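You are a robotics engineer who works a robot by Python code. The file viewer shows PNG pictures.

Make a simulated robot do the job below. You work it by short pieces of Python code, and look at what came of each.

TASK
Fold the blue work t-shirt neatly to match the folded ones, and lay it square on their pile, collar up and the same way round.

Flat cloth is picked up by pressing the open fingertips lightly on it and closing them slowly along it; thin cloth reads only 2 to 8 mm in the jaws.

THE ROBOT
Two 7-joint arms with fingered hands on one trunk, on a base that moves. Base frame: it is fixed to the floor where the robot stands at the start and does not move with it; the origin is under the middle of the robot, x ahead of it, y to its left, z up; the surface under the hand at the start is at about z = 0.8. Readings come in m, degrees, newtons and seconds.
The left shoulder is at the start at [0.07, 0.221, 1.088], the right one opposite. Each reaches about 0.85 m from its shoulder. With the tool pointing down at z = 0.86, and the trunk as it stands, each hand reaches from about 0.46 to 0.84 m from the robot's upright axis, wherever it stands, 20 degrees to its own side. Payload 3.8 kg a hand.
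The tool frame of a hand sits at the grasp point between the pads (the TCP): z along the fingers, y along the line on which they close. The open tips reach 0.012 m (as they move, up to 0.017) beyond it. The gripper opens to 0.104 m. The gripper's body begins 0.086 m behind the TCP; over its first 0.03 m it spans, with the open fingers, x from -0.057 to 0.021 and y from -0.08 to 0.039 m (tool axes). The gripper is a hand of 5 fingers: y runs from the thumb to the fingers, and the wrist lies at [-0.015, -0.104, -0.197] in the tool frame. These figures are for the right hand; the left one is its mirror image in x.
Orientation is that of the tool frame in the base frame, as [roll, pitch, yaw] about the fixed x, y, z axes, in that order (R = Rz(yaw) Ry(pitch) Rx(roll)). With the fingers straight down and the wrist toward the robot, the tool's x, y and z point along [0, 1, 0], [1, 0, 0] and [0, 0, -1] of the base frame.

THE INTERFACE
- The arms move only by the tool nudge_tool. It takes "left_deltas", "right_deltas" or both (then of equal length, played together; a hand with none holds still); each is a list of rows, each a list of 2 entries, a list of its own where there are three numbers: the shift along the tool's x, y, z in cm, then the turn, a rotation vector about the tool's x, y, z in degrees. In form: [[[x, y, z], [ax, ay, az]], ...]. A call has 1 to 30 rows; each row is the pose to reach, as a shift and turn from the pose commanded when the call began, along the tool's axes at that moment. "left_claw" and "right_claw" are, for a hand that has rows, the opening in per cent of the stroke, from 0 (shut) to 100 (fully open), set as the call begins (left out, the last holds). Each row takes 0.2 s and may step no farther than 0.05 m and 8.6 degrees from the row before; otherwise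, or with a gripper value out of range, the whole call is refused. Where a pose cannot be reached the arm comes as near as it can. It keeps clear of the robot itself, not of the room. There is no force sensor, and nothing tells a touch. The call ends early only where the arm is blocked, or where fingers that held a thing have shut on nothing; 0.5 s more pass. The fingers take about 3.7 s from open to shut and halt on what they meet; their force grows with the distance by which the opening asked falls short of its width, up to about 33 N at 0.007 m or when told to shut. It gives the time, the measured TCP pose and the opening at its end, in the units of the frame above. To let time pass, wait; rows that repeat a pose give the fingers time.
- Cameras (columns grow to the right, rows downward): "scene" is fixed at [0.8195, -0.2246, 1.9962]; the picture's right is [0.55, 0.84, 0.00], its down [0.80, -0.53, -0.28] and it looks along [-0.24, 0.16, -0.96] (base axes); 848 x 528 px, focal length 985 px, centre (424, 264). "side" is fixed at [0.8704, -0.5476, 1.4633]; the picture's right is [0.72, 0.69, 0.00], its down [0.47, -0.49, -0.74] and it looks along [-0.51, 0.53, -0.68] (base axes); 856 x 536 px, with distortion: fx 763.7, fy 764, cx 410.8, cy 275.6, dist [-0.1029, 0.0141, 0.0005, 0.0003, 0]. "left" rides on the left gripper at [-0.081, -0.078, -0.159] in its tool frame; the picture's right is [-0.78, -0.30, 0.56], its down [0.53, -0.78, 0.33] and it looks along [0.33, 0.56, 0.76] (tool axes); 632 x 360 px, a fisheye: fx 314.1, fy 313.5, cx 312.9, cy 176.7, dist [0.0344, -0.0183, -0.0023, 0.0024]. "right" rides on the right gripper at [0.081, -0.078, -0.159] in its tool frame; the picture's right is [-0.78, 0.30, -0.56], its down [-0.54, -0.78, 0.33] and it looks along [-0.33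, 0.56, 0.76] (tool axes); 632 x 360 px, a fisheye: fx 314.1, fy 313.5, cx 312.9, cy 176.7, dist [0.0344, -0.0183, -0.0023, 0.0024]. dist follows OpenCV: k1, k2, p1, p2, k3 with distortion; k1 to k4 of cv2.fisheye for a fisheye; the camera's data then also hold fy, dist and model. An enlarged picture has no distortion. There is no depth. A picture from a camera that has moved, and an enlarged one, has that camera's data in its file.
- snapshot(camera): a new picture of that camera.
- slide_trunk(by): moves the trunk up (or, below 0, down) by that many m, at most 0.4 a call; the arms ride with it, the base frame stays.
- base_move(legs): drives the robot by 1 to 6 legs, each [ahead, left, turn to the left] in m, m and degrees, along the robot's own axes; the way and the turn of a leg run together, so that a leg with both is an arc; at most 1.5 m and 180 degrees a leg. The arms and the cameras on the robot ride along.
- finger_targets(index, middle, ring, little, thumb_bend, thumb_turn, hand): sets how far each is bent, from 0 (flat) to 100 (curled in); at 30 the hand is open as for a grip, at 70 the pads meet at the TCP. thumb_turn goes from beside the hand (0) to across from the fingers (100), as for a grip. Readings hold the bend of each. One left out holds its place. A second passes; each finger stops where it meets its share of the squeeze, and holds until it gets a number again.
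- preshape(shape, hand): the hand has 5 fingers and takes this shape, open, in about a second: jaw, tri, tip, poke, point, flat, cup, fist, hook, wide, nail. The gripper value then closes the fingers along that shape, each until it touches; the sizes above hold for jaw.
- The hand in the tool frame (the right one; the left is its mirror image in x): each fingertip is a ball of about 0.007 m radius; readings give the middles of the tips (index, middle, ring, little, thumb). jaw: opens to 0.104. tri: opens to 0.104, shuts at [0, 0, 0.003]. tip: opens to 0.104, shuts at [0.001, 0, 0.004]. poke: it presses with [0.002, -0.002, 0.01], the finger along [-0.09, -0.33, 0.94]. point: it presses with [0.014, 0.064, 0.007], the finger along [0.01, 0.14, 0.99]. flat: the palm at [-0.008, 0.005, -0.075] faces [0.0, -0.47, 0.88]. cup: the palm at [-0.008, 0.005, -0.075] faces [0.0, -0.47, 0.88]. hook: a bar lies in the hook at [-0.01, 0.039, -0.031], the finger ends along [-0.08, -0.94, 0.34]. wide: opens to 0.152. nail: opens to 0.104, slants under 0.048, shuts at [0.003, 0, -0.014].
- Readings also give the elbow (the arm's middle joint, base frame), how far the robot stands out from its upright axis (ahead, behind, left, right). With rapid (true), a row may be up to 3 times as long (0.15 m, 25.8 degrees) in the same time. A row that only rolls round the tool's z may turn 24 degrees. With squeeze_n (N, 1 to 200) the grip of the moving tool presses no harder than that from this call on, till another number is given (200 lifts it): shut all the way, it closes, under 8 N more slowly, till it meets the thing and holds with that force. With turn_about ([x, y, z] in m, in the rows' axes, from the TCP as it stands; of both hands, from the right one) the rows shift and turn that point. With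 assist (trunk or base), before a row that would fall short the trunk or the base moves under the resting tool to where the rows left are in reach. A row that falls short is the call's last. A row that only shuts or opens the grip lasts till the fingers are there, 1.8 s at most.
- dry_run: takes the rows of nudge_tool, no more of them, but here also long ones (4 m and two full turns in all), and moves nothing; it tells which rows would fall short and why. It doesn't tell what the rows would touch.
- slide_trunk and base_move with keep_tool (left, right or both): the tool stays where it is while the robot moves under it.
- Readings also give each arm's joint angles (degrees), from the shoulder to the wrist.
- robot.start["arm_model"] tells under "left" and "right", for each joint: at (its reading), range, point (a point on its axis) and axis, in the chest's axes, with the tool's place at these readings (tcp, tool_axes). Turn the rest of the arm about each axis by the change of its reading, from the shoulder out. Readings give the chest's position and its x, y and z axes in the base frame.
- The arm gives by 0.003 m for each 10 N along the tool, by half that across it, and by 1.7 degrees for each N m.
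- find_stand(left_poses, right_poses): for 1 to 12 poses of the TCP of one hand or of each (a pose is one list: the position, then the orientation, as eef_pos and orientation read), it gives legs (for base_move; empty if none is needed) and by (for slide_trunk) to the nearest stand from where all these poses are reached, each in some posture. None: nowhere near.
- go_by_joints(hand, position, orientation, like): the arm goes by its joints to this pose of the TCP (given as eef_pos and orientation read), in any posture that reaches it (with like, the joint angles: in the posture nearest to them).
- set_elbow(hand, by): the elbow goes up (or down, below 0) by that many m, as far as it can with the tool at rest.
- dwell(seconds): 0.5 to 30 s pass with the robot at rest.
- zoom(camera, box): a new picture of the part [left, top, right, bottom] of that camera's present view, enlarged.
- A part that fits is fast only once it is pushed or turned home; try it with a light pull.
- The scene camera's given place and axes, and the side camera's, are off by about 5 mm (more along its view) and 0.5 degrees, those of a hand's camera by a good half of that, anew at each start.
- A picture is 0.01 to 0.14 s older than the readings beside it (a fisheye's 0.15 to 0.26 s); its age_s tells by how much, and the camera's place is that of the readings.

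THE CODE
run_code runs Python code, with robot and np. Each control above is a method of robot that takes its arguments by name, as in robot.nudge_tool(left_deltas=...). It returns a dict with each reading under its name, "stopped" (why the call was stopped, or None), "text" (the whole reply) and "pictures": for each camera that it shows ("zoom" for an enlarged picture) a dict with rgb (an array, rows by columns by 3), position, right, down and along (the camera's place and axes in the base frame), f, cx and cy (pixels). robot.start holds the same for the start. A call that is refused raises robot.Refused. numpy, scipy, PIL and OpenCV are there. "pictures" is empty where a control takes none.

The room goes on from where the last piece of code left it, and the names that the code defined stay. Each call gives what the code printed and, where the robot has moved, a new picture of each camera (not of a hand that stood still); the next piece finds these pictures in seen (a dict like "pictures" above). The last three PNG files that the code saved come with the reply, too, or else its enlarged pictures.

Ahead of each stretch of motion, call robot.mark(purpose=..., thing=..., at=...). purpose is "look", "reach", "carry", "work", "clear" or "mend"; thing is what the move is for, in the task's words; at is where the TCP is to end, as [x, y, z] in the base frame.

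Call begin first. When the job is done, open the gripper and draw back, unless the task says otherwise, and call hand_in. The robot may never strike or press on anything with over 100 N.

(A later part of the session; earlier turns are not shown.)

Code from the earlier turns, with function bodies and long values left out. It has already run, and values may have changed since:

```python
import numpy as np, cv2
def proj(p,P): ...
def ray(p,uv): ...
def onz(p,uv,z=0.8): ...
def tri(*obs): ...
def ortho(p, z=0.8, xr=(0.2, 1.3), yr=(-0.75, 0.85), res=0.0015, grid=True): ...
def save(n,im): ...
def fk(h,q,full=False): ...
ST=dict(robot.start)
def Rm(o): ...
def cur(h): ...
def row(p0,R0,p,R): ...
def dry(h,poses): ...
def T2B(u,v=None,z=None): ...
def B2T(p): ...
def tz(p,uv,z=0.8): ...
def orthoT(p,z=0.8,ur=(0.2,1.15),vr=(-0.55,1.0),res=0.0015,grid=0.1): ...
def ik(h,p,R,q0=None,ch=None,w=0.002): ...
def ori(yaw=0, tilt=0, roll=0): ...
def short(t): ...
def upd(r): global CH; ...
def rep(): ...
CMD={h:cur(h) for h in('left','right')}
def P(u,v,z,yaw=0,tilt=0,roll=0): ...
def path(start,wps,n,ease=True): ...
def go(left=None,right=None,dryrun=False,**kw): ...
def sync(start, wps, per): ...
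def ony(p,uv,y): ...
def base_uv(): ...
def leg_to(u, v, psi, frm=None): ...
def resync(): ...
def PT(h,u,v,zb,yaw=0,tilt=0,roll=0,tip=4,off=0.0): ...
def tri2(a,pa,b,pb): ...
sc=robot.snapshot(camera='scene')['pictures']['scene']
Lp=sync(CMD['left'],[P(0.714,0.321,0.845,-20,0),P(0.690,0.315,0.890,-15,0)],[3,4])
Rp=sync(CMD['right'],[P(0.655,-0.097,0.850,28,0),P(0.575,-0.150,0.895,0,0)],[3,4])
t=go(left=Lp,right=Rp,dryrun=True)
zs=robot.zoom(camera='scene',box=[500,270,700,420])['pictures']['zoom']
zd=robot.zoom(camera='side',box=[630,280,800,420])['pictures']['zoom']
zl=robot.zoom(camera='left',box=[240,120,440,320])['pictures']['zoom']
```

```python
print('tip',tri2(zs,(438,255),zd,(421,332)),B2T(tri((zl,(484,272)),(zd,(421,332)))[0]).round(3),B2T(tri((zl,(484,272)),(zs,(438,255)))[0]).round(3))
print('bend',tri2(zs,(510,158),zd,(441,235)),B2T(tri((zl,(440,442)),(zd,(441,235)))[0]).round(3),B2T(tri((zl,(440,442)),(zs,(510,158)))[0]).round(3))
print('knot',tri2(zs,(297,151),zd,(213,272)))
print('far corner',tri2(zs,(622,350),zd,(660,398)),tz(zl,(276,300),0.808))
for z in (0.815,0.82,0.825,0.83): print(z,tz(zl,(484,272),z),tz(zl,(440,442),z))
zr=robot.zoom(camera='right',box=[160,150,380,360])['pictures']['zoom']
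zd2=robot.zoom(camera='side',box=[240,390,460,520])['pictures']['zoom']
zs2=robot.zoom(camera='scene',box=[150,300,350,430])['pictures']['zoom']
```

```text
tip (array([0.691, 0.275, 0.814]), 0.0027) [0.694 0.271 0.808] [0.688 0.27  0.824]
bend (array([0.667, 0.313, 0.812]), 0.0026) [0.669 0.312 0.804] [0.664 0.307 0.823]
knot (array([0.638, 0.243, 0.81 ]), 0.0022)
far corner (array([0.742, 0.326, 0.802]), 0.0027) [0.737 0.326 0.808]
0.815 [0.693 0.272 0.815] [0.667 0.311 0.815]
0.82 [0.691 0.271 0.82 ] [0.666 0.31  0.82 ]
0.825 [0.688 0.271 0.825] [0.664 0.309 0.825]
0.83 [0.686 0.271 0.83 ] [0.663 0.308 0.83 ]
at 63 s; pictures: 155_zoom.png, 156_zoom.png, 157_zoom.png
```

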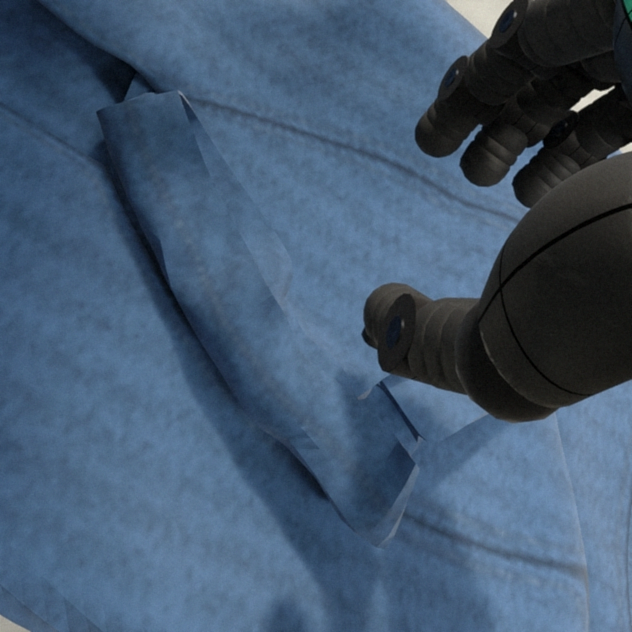

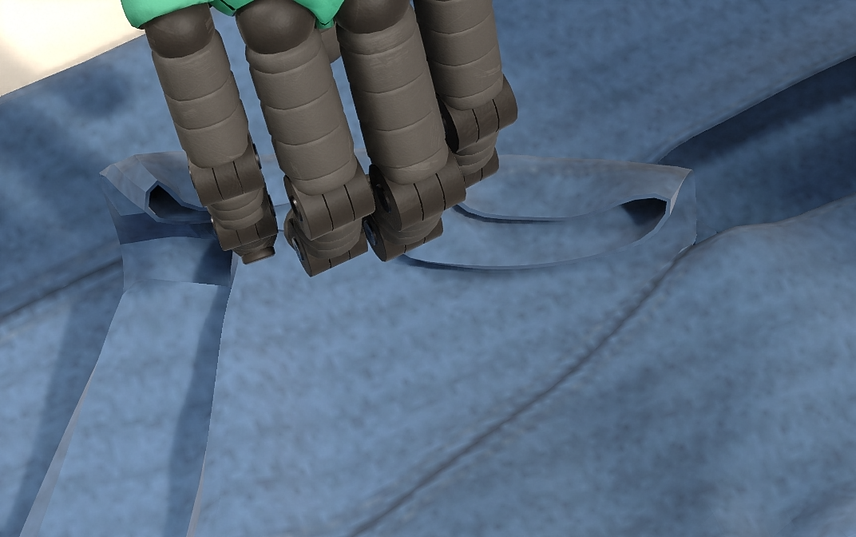

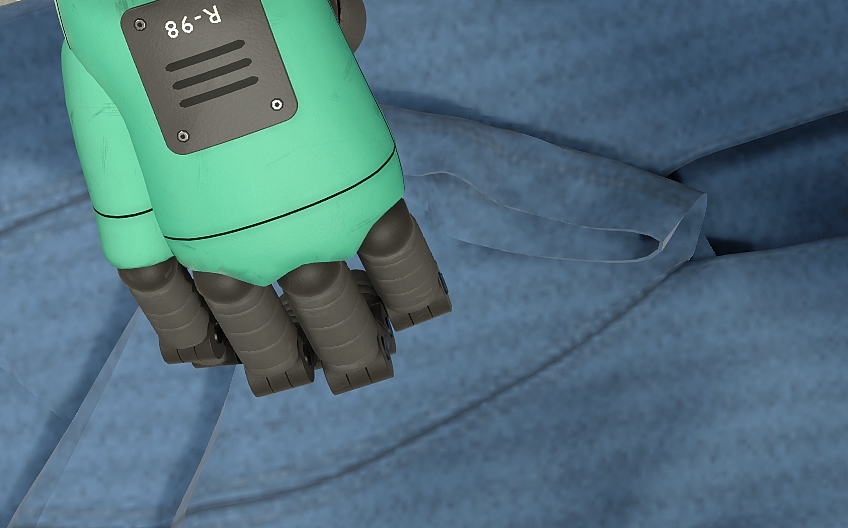

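```python
print('cuff lo',tri2(zs2,(661,243),zd2,(668,203)),B2T(tri((zr,(180,92)),(zd2,(668,203)))[0]).round(3),B2T(tri((zr,(180,92)),(zs2,(661,243)))[0]).round(3))
print('bend lo',tri2(zs2,(706,194),zd2,(694,170)),B2T(tri((zr,(97,111)),(zd2,(694,170)))[0]).round(3))
print('bend hi',B2T(tri((zr,(380,545)),(zd2,(101,173)))[0]).round(3))
print('armpit',tri2(zs2,(688,262),zd2,(692,247)))
save('o1.png',orthoT(zr,0.822,(0.44,0.68),(-0.28,0.0),0.0004))
save('o2.png',orthoT(zl,0.815,(0.58,0.8),(0.18,0.4),0.0004))
sc=seen['scene'];save('o3.png',orthoT(sc,0.808,(0.35,0.95),(-0.45,0.6),0.001))
```

```text
cuff lo (array([ 0.593, -0.075,  0.827]), 0.002) [ 0.6   -0.083  0.83 ] [ 0.594 -0.08   0.841]
bend lo (array([ 0.58 , -0.058,  0.814]), 0.0019) [ 0.587 -0.066  0.816]
bend hi [ 0.509 -0.201  0.826]
armpit (array([ 0.597, -0.07 ,  0.808]), 0.0021)
at 63 s; pictures: o1.png, o2.png, o3.png
```

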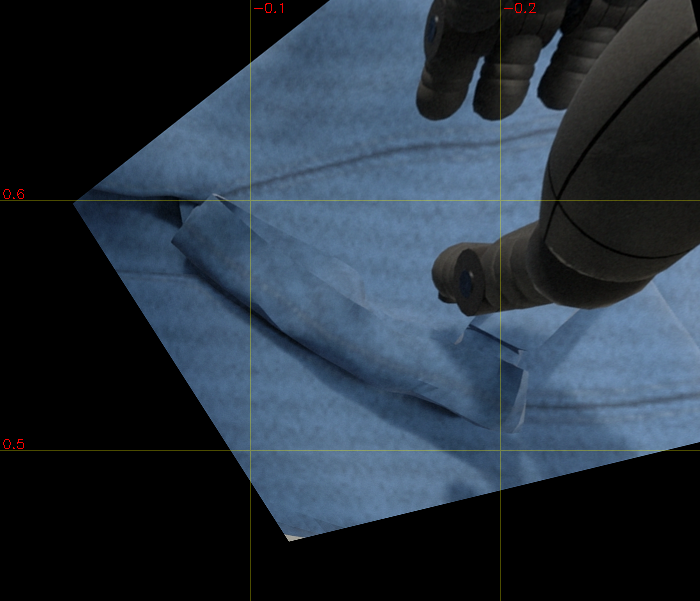

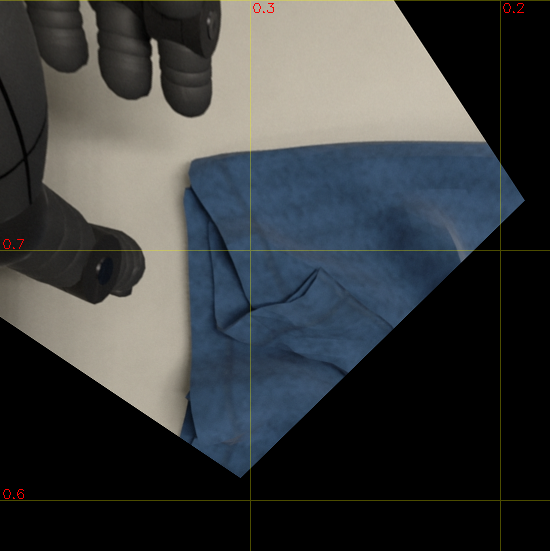

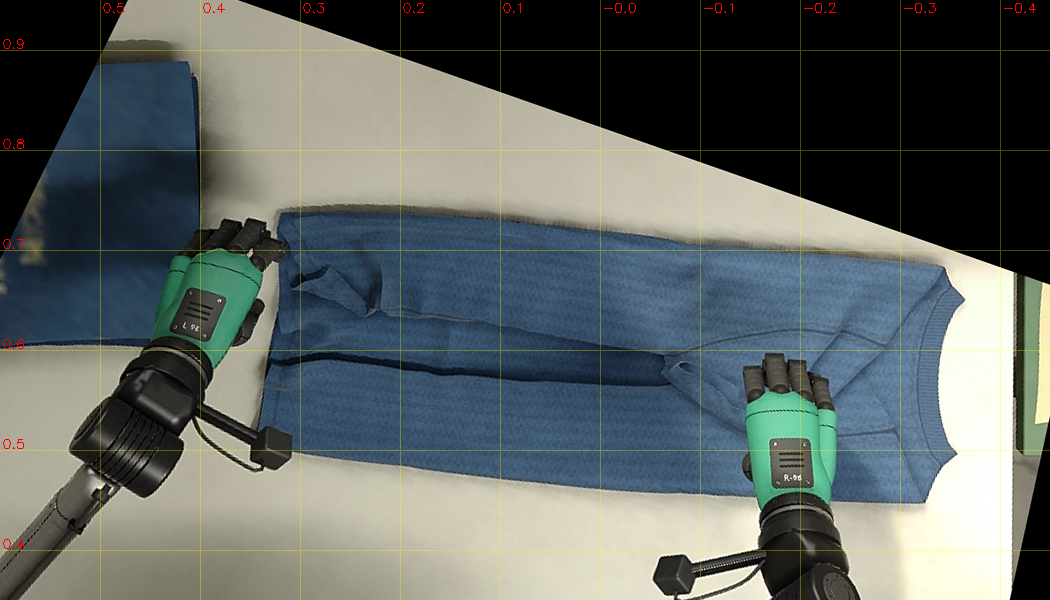

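```python
Lp=sync(CMD['left'],[P(0.678,0.287,0.848,-22,5),P(0.677,0.285,0.8185,-22,5)],[4,3])
Rp=sync(CMD['right'],[P(0.544,-0.161,0.855,-20,5),P(0.542,-0.162,0.8225,-22,5)],[4,3])
t=go(left=Lp,right=Rp,dryrun=True);print(t)
robot.mark(purpose='mend',thing='blue work t-shirt, far flap corner and cuff',at=list(Lp[-1][0]))
r=go(left=Lp,right=Rp,left_claw=43,right_claw=45);rep()
zl=robot.zoom(camera='left',box=[230,150,410,330])['pictures']['zoom']
zr=robot.zoom(camera='right',box=[220,150,400,330])['pictures']['zoom']
zd=robot.zoom(camera='side',box=[630,280,800,420])['pictures']['zoom']
```

```text
every row is in reach
left meas-cmd uvz mm [-0.1  0.1 -0.5]
right meas-cmd uvz mm [ 0.2  0.4 -0.1]
left uvz [0.6769 0.2851 0.818 ] z-axis [ 0.08 -0.03 -1.  ] y-axis [ 0.93 -0.37  0.09] w 0.0429 q [100.0, 67.4, -92.9, 110.1, 64.0, -46.8, 33.8] elbow [0.32 0.56 1.04]
right uvz [ 0.5422 -0.1616  0.8224] z-axis [ 0.08 -0.03 -1.  ] y-axis [ 0.92 -0.37  0.09] w 0.0445 q [89.7, 71.9, -84.4, 138.0, 38.4, -84.9, 88.0] elbow [ 0.25 -0.41  1.03]
t 64.7 base uv [0.077 0.088] psi -2.8 chest [0.1378, 0.0552, 1.0653] pitch 14.6 [-0.144, 0.312] [0.65, 0.36, 0.55, 0.55]
at 65 s; pictures: scene, right, left, side, 160_zoom.png, 161_zoom.png, 162_zoom.png
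```

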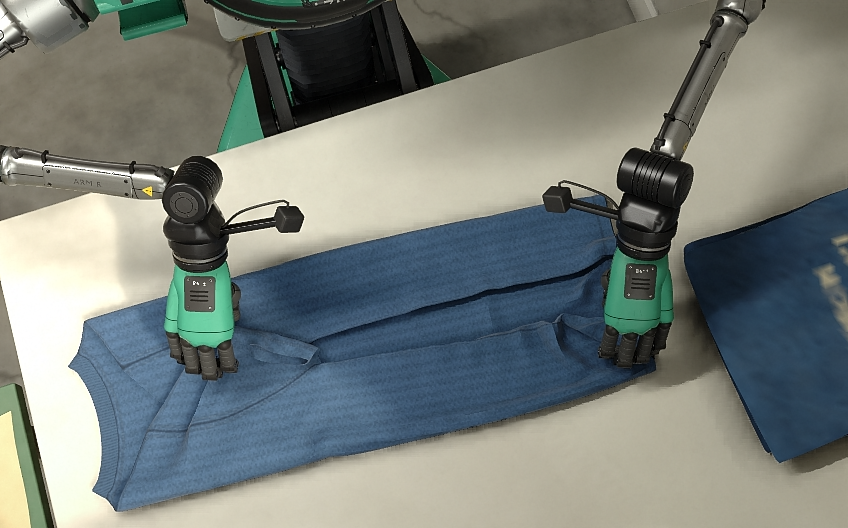

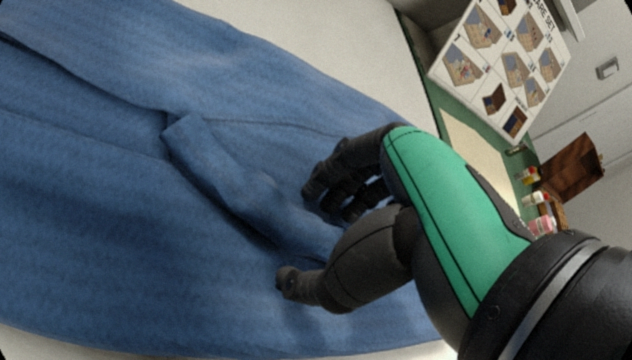

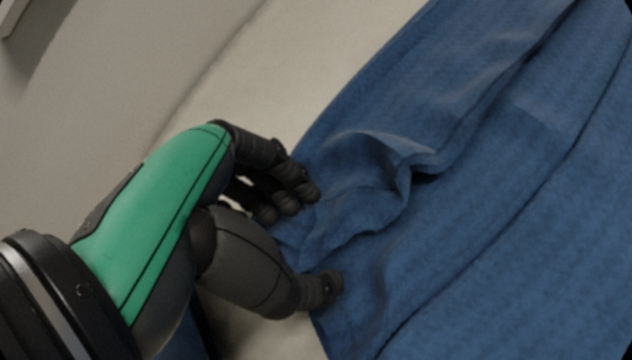

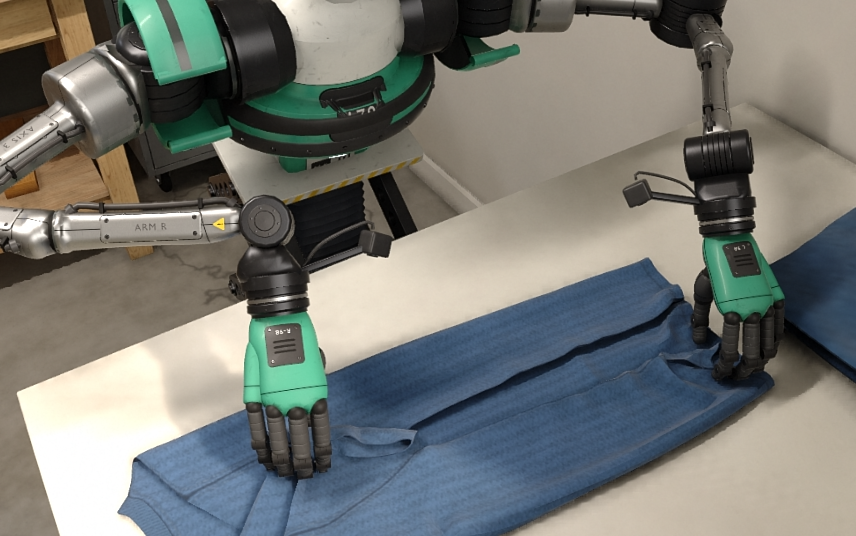

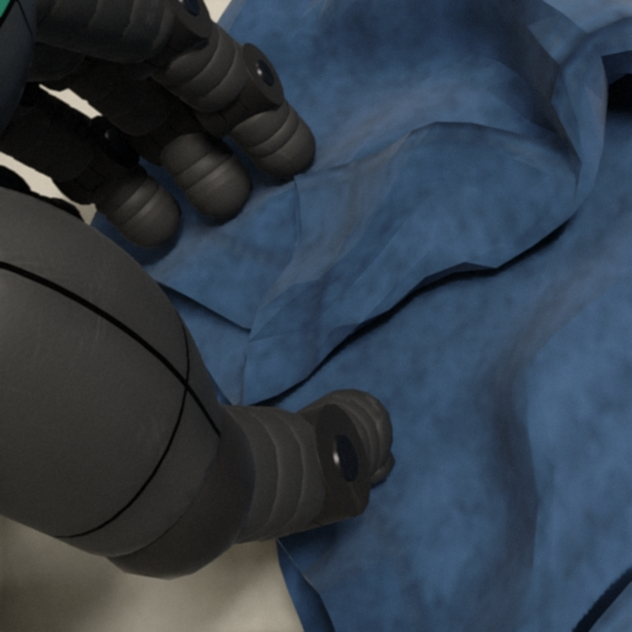

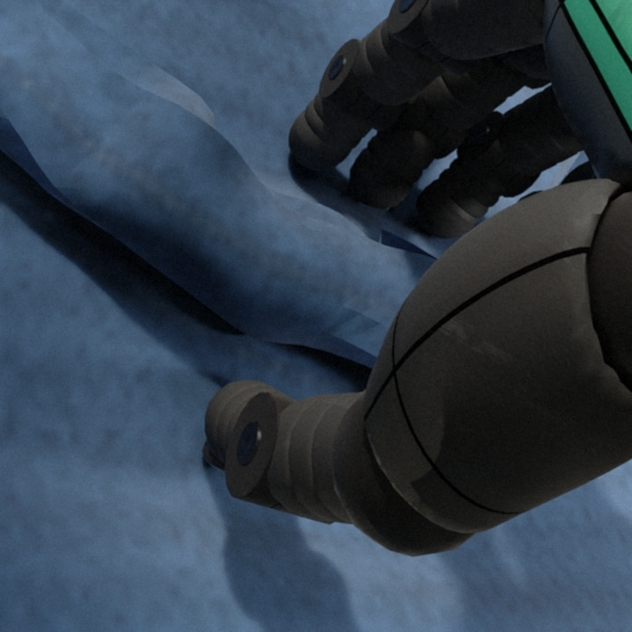

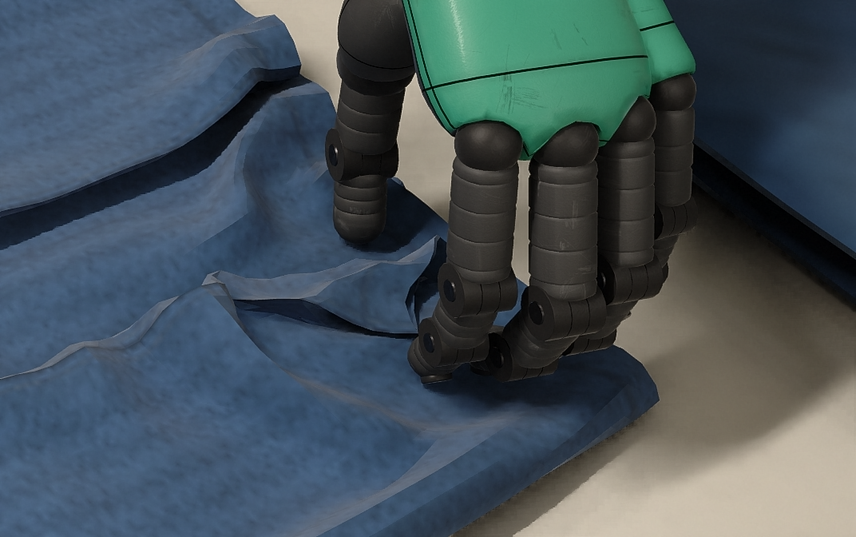

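```python
def shifted(pose,d): return (pose[0]+pose[1]@np.array(d),pose[1])
f=np.clip(np.arange(1,10)/7.5,0,1)
L0=P(0.677,0.285,0.8192,-22,4);R0=P(0.542,-0.162,0.8228,-22,4)
Lp=[(L0[0]+T2B(-0.93,0.37,0)*0.008*k,L0[1]) for k in f];Rp=[(R0[0]+T2B(-0.93,0.37,0)*0.007*k,R0[1]) for k in f]
Lp+=sync(Lp[-1],[P(0.678,0.292,0.852,-15,4)],[4]);Rp+=sync(Rp[-1],[P(0.552,-0.159,0.865,-12,4)],[4])
robot.mark(purpose='mend',thing='blue work t-shirt, far flap corner and cuff',at=list(Lp[-1][0]))
r=go(left=Lp,right=Rp,left_claw=0,right_claw=0);rep();print(ST['left_fingertips'],ST['right_fingertips'])
zl=robot.zoom(camera='left',box=[230,150,410,330])['pictures']['zoom']
zd2=robot.zoom(camera='side',box=[220,370,480,530])['pictures']['zoom']
zd=robot.zoom(camera='side',box=[630,280,800,420])['pictures']['zoom']
```

```text
left meas-cmd uvz mm [0.3 0.2 0.3]
right meas-cmd uvz mm [ 0.2 -0.4  0.1]
left uvz [0.6783 0.2922 0.8523] z-axis [ 0.07 -0.02 -1.  ] y-axis [ 0.96 -0.26  0.07] w 0.0 q [104.4, 67.3, -92.2, 111.3, 63.8, -54.2, 40.6] elbow [0.32 0.56 1.05]
right uvz [ 0.5522 -0.1594  0.8651] z-axis [ 0.07 -0.02 -1.  ] y-axis [ 0.98 -0.21  0.07] w 0.0 q [93.8, 74.3, -79.0, 136.5, 49.3, -79.9, 74.0] elbow [ 0.24 -0.41  1.04]
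t 68.1 base uv [0.077 0.088] psi -2.8 chest [0.1376, 0.0551, 1.0658] pitch 14.5 [-0.144, 0.312] [0.63, 0.36, 0.55, 0.56]
[[-0.0085, 0.0052, 0.0048], [0.0077, 0.0026, 0.0043], [0.0281, 0.0002, -0.0003], [0.0433, 0.0023, -0.0121], [0.0011, -0.0049, 0.0033]] [[0.0084, 0.0089, 0.0061], [-0.013, 0.0018, 0.004], [-0.0283, -0.0002, 0.0004], [-0.0428, 0.002, -0.0117], [0.0009, -0.0042, 0.0038]]
at 68 s; pictures: scene, right, left, side, 165_zoom.png, 166_zoom.png, 167_zoom.png
```

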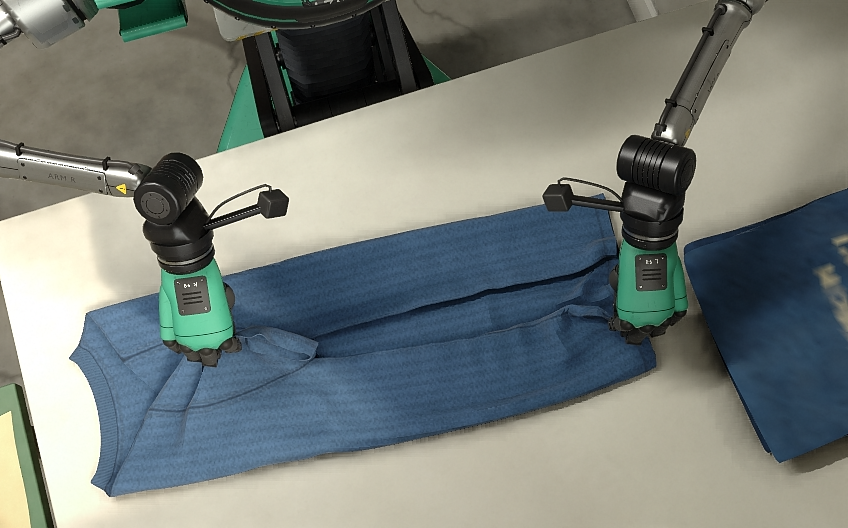

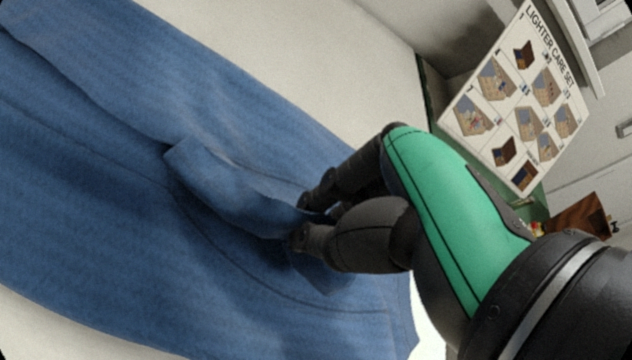

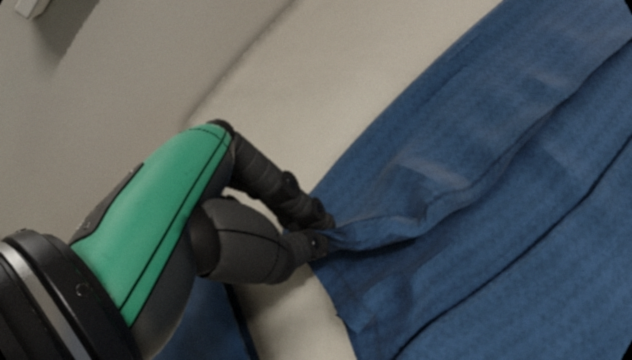

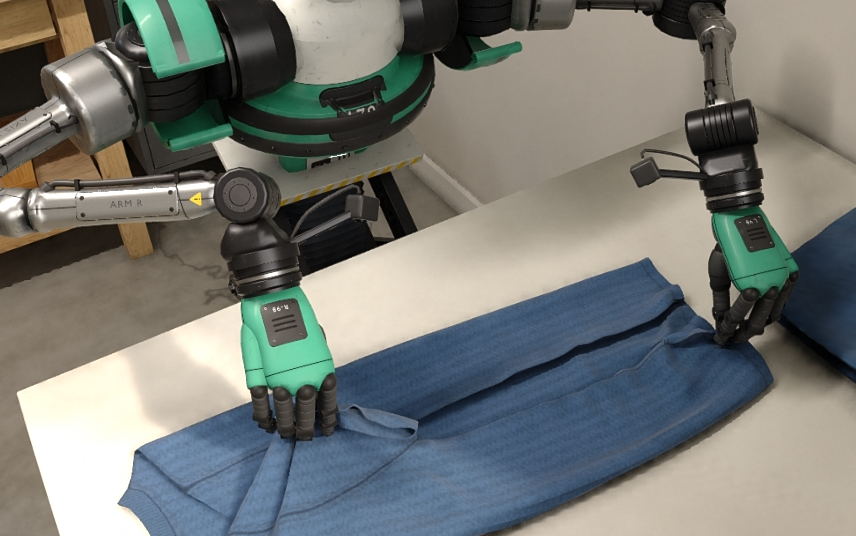

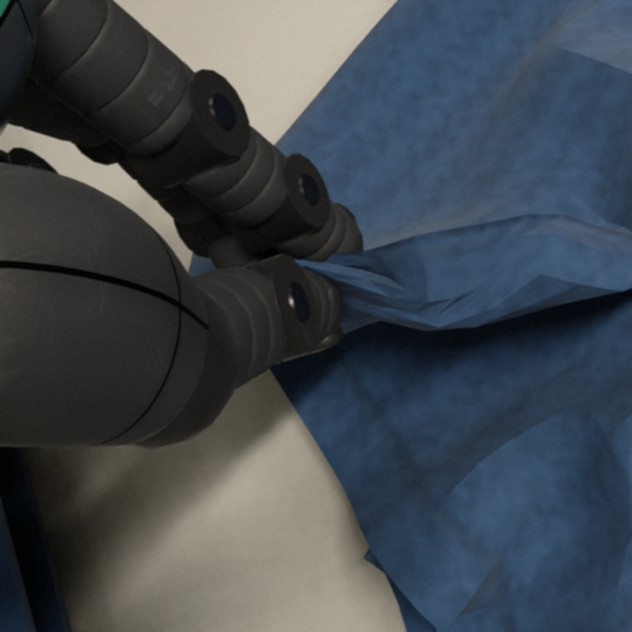

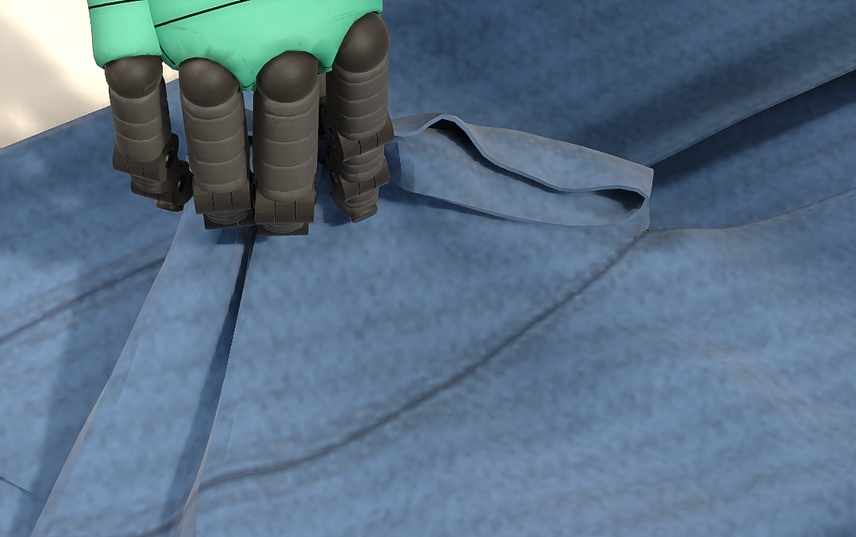

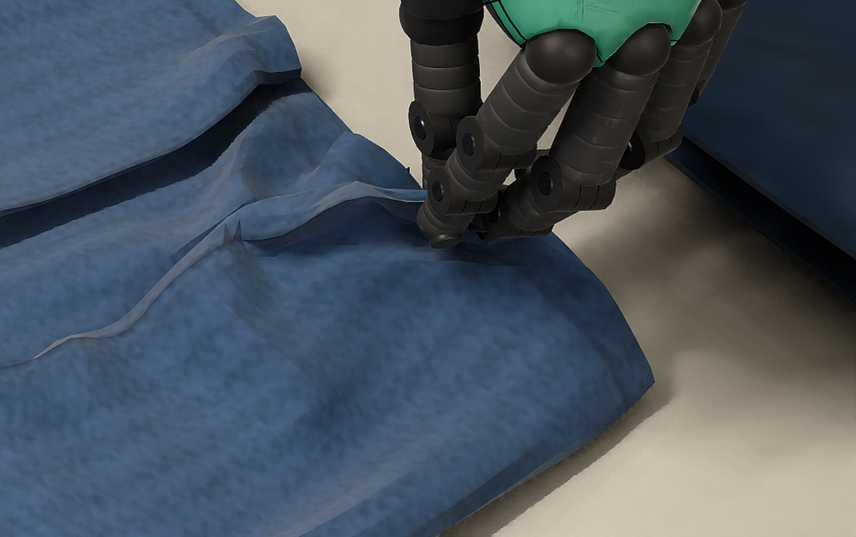

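```python
Rw=[P(0.605,-0.159,0.918,-5,8),P(0.690,-0.160,0.945,0,12),P(0.780,-0.160,0.915,0,16),P(0.840,-0.160,0.865,0,20),P(0.900,-0.160,0.845,0,22)]
Lw=[P(0.702,0.296,0.872,-10,6),P(0.738,0.299,0.882,-5,8),P(0.782,0.302,0.866,0,10),P(0.816,0.304,0.842,0,10),P(0.852,0.306,0.834,0,10)]
per=[3,3,3,3,4]
Lp=sync(CMD['left'],Lw,per);Rp=sync(CMD['right'],Rw,per)
t=go(left=Lp,right=Rp,dryrun=True);print(t)
if 'every row' in t:
    robot.mark(purpose='mend',thing='blue work t-shirt, open the far flap',at=list(Rp[-1][0]))
    r=go(left=Lp,right=Rp);rep()
    sc=robot.snapshot(camera='scene')['pictures']['scene']
    save('o1.png',orthoT(sc,0.805,(0.35,1.0),(-0.45,0.6),0.001))
```

```text
every row is in reach
left meas-cmd uvz mm [-0.1  0.2 -0.4]
right meas-cmd uvz mm [-0.2  0.1  0.1]
left uvz [0.8519 0.3062 0.8336] z-axis [ 0.18 -0.   -0.98] y-axis [0.98 0.   0.18] w 0.0 q [100.6, 40.8, -91.3, 68.4, 57.9, -46.6, 44.2] elbow [0.42 0.46 1.04]
right uvz [ 0.8998 -0.1599  0.8451] z-axis [ 0.37  0.   -0.93] y-axis [0.93 0.   0.37] w 0.0 q [92.9, 27.1, -78.1, 50.2, 48.4, -34.4, 35.2] elbow [ 0.41 -0.26  1.01]
t 75.0 base uv [0.077 0.088] psi -2.8 chest [0.1376, 0.0552, 1.0651] pitch 14.6 [-0.144, 0.312] [0.86, 0.36, 0.45, 0.4]
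at 75 s; pictures: scene, right, left, side, o1.png
```

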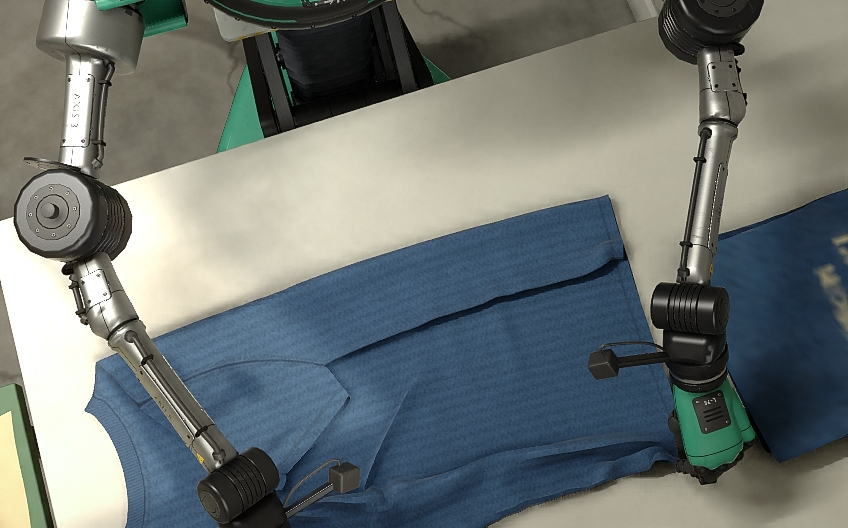

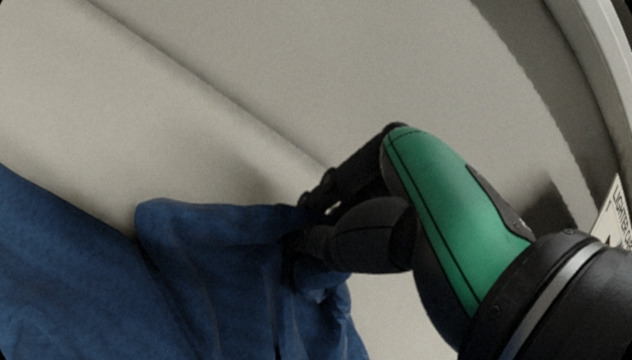

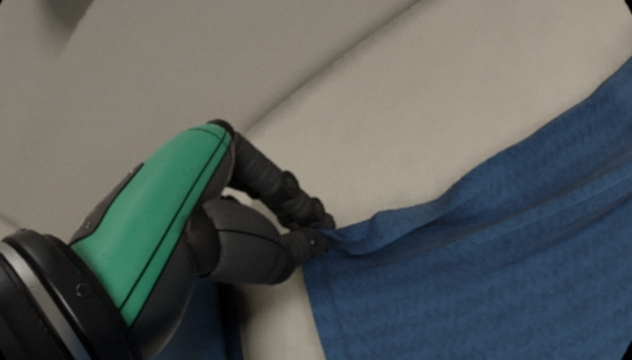

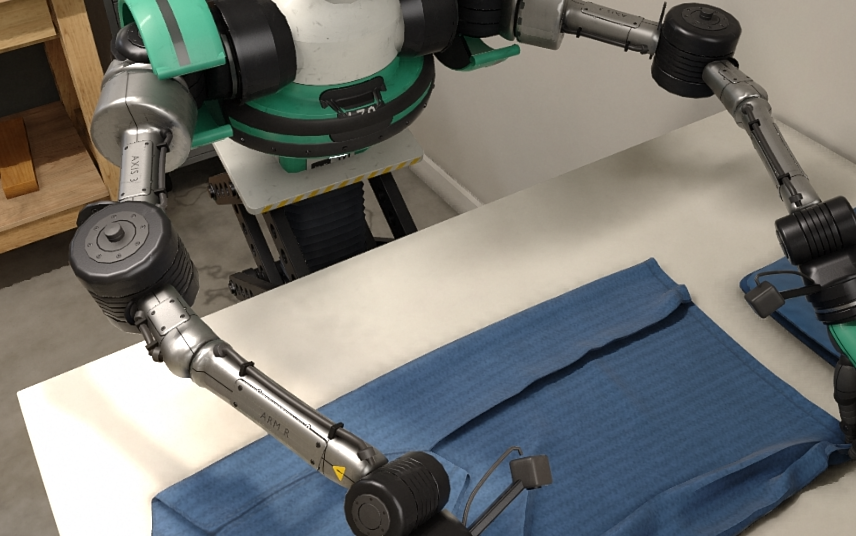

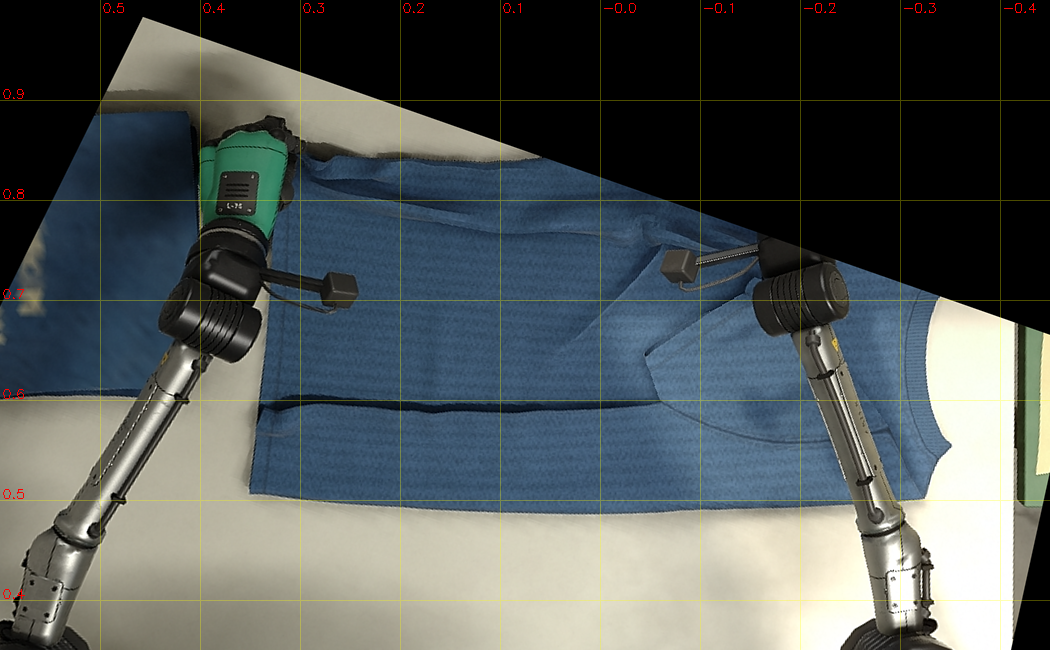

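```python
robot.mark(purpose='mend',thing='blue work t-shirt, open the far flap',at=list(T2B(0.85,0.332,0.836)))
r=go(left=sync(CMD['left'],[P(0.850,0.332,0.836,0,10)],[5]),right=sync(CMD['right'],[P(0.900,-0.166,0.846,0,22)],[5]));rep()
sc=robot.snapshot(camera='scene')['pictures']['scene']
save('o1.png',orthoT(sc,0.805,(0.35,1.0),(-0.45,0.6),0.001))
zr=robot.zoom(camera='right',box=[60,150,420,360])['pictures']['zoom'];save('o2.png',zr['rgb'])
```

```text
left meas-cmd uvz mm [-0.4  0.3 -0.4]
right meas-cmd uvz mm [ 0.3  0.3 -0.1]
left uvz [0.8496 0.3323 0.8356] z-axis [ 0.18 -0.   -0.98] y-axis [0.98 0.   0.18] w 0.0 q [100.2, 43.8, -90.5, 68.7, 59.7, -45.7, 40.9] elbow [0.41 0.48 1.04]
right uvz [ 0.9003 -0.1657  0.8459] z-axis [ 0.37  0.   -0.93] y-axis [0.93 0.   0.37] w 0.0 q [93.8, 27.7, -80.3, 49.8, 50.4, -33.4, 34.9] elbow [ 0.41 -0.26  1.01]
t 76.4 base uv [0.077 0.088] psi -2.8 chest [0.1377, 0.0552, 1.0656] pitch 14.6 [-0.144, 0.312] [0.87, 0.36, 0.46, 0.4]
at 77 s; pictures: scene, right, left, side, o1.png, o2.png
```

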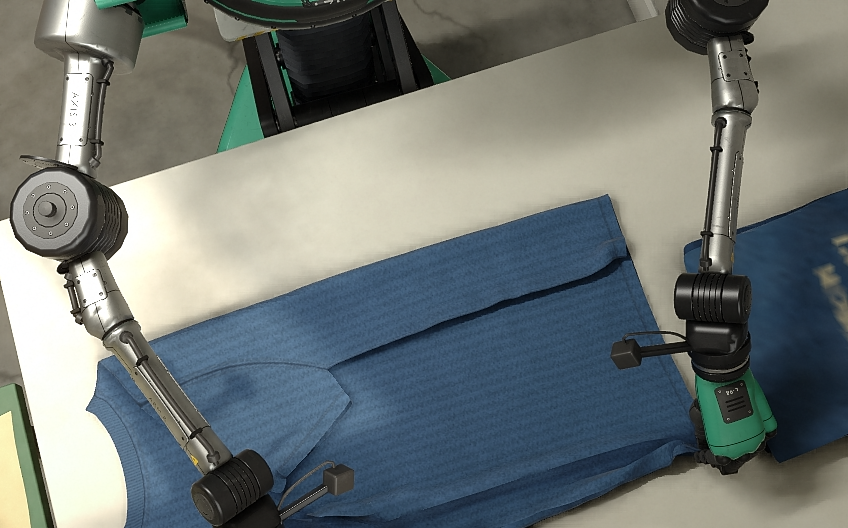

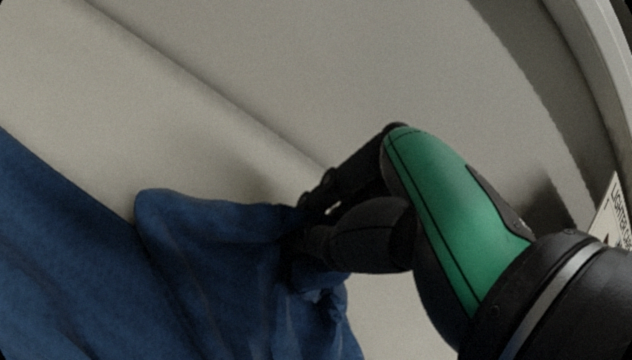

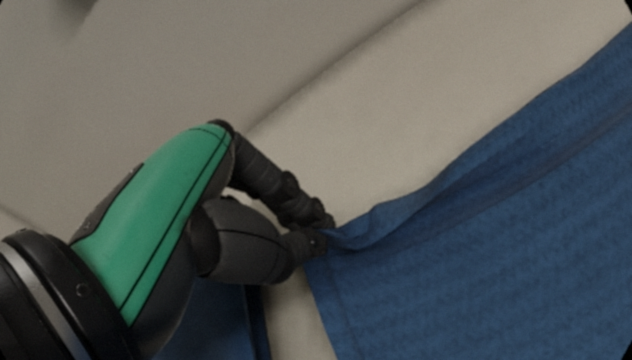

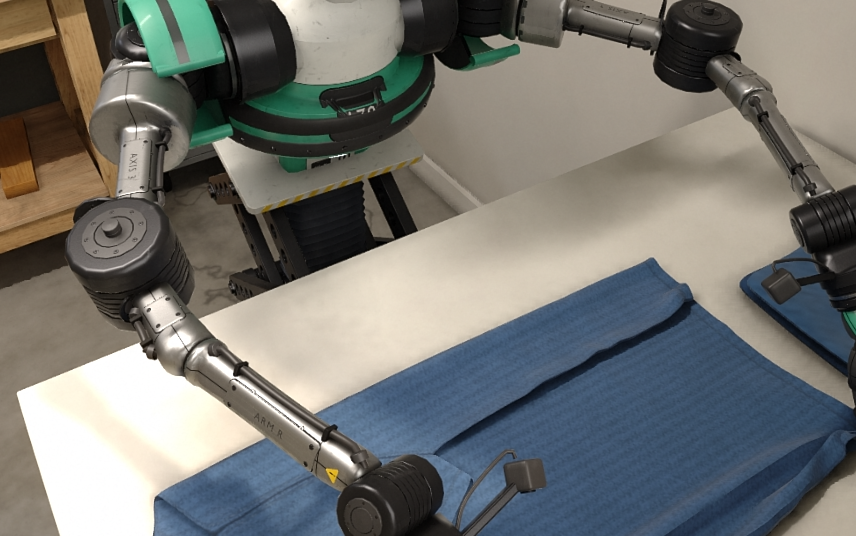

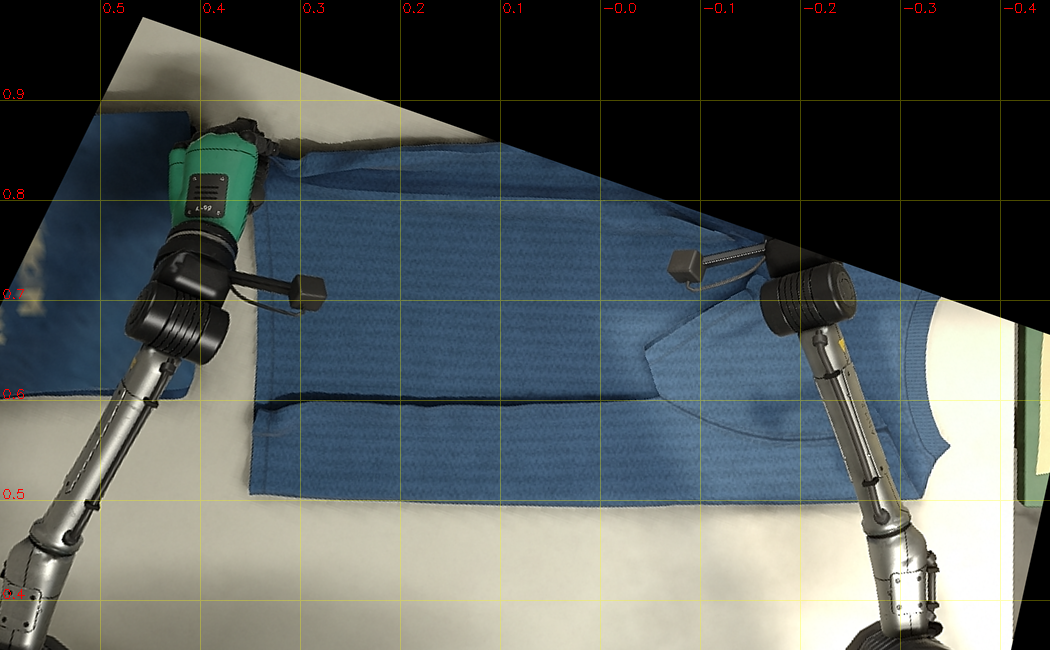

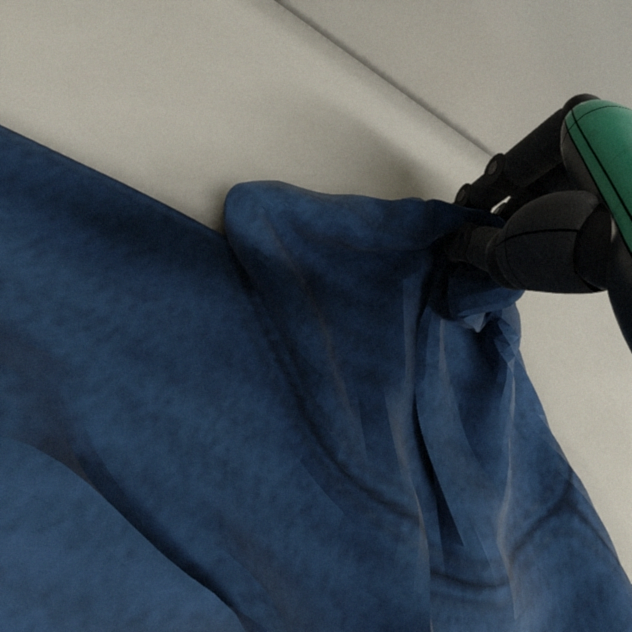

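```python
Rw=[P(0.865,-0.165,0.878,0,22),P(0.810,-0.165,0.905,0,24),P(0.760,-0.165,0.905,0,26),P(0.712,-0.165,0.878,0,28),P(0.688,-0.165,0.846,0,30)]
Lw=[P(0.830,0.332,0.852,0,14),P(0.800,0.332,0.865,0,18),P(0.770,0.332,0.865,0,22),P(0.742,0.332,0.853,0,26),P(0.727,0.332,0.838,0,30)]
per=[3,3,3,3,3]
Lp=sync(CMD['left'],Lw,per);Rp=sync(CMD['right'],Rw,per)
t=go(left=Lp,right=Rp,dryrun=True);print(t)
if 'every row' in t:
    robot.mark(purpose='work',thing='blue work t-shirt, fold the far side in',at=list(Rp[-1][0]))
    r=go(left=Lp,right=Rp);rep()
    sc=robot.snapshot(camera='scene')['pictures']['scene']
    save('o1.png',orthoT(sc,0.808,(0.4,0.95),(-0.45,0.6),0.001))
    zr=robot.zoom(camera='right',box=[100,100,460,360])['pictures']['zoom'];save('o2.png',orthoT(zr,0.81,(0.55,0.9),(-0.4,0.1),0.0007))
```

```text
every row is in reach
left meas-cmd uvz mm [-0.5 -0.2  0.2]
right meas-cmd uvz mm [-0.3  0.1 -0.2]
left uvz [0.7265 0.3318 0.8382] z-axis [ 0.5  -0.   -0.87] y-axis [ 0.87 -0.    0.5 ] w 0.0 q [89.4, 71.1, -89.9, 115.3, 10.9, -47.3, 83.3] elbow [0.3  0.57 1.02]
right uvz [ 0.6877 -0.1649  0.8458] z-axis [ 0.5   0.   -0.87] y-axis [0.87 0.   0.5 ] w 0.0 q [80.5, 68.4, -79.1, 119.3, 12.7, -49.3, 76.9] elbow [ 0.26 -0.4   1.01]
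t 83.8 base uv [0.077 0.088] psi -2.8 chest [0.1376, 0.0551, 1.0654] pitch 14.6 [-0.144, 0.312] [0.66, 0.36, 0.55, 0.55]
at 84 s; pictures: scene, right, left, side, o1.png, o2.png
```

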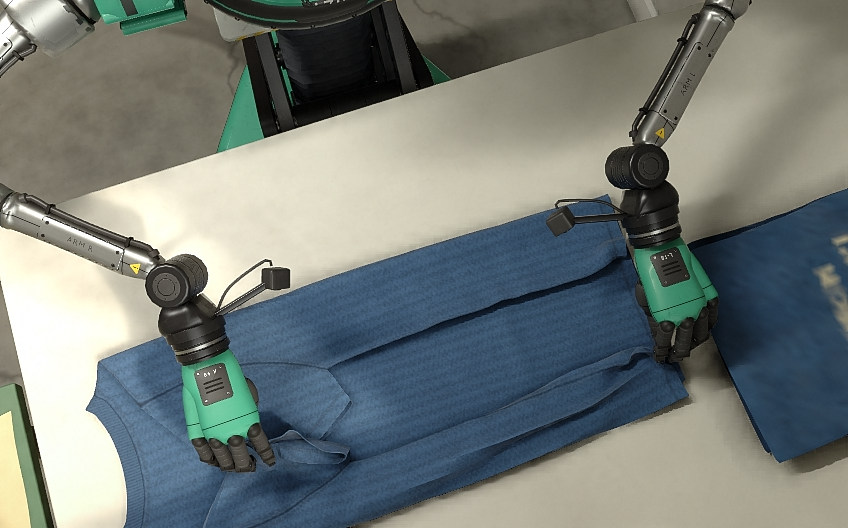

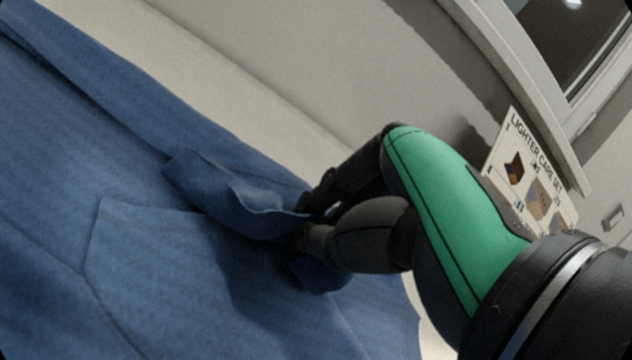

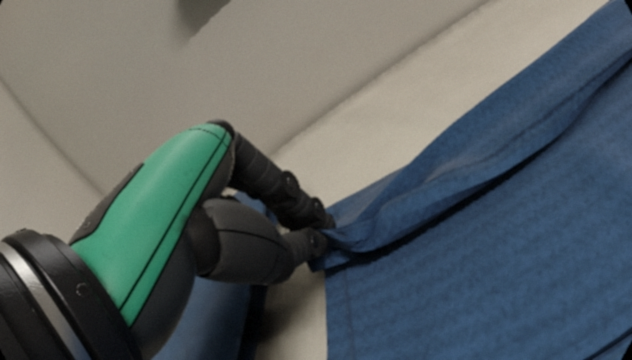

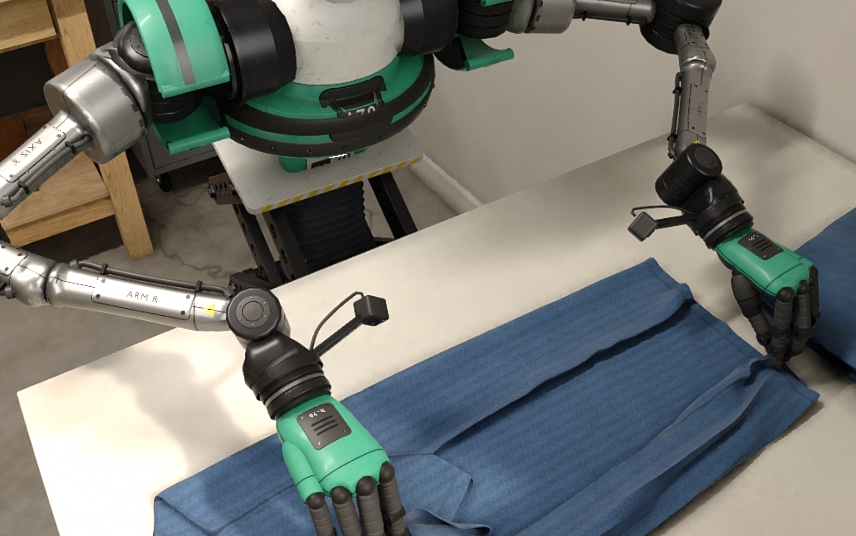

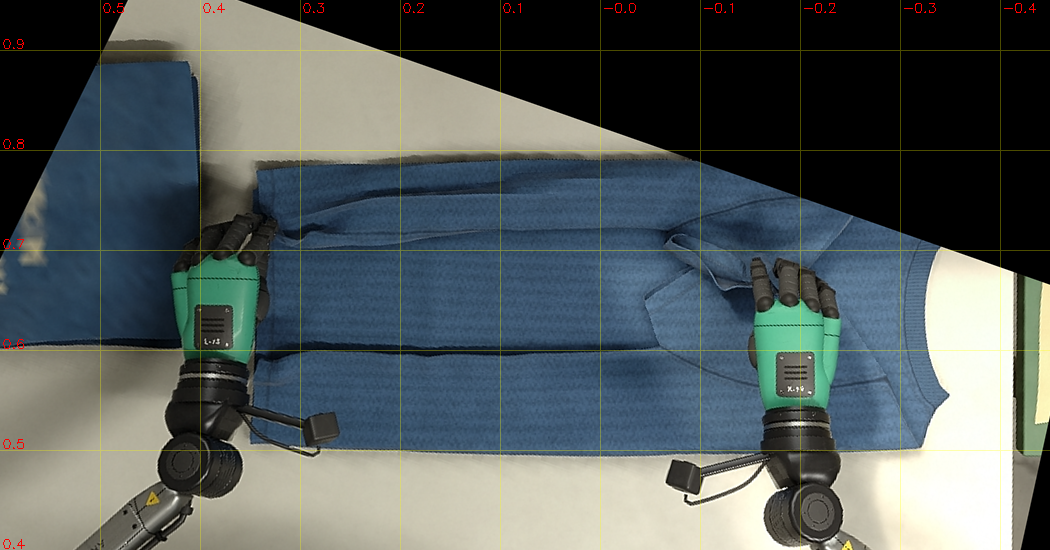

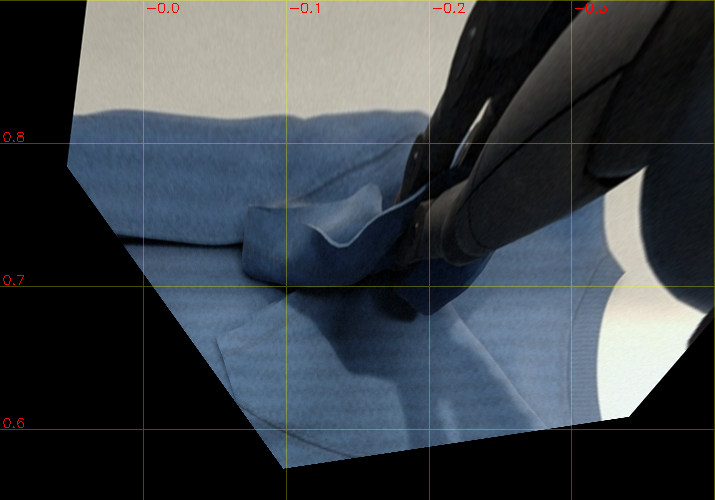

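```python
robot.mark(purpose='work',thing='blue work t-shirt, fold the far side in',at=list(T2B(0.648,-0.163,0.842)))
r=go(left=sync(CMD['left'],[P(0.717,0.332,0.837,0,30)],[5]),right=sync(CMD['right'],[P(0.668,-0.164,0.848,0,30),P(0.648,-0.163,0.843,0,30)],[2,3]));rep()
sc=robot.snapshot(camera='scene')['pictures']['scene']
save('o1.png',orthoT(sc,0.808,(0.4,0.95),(-0.45,0.6),0.001))
zd=robot.zoom(camera='side',box=[420,300,856,536])['pictures']['zoom'];save('o2.png',zd['rgb'])
```

```text
left meas-cmd uvz mm [0.  0.2 0. ]
right meas-cmd uvz mm [-0.4  0.1  0. ]
left uvz [0.717  0.3322 0.837 ] z-axis [ 0.5   0.   -0.87] y-axis [ 0.87 -0.    0.5 ] w 0.0 q [88.7, 72.5, -89.8, 117.3, 10.1, -47.9, 83.8] elbow [0.3  0.57 1.02]
right uvz [ 0.6476 -0.1629  0.843 ] z-axis [ 0.5  -0.   -0.87] y-axis [0.87 0.   0.5 ] w 0.0 q [77.2, 73.9, -78.8, 127.8, 8.4, -51.7, 80.6] elbow [ 0.23 -0.41  1.01]
t 85.3 base uv [0.077 0.088] psi -2.8 chest [0.1376, 0.0552, 1.0654] pitch 14.6 [-0.144, 0.312] [0.65, 0.36, 0.56, 0.56]
at 85 s; pictures: scene, right, left, side, o1.png, o2.png
```

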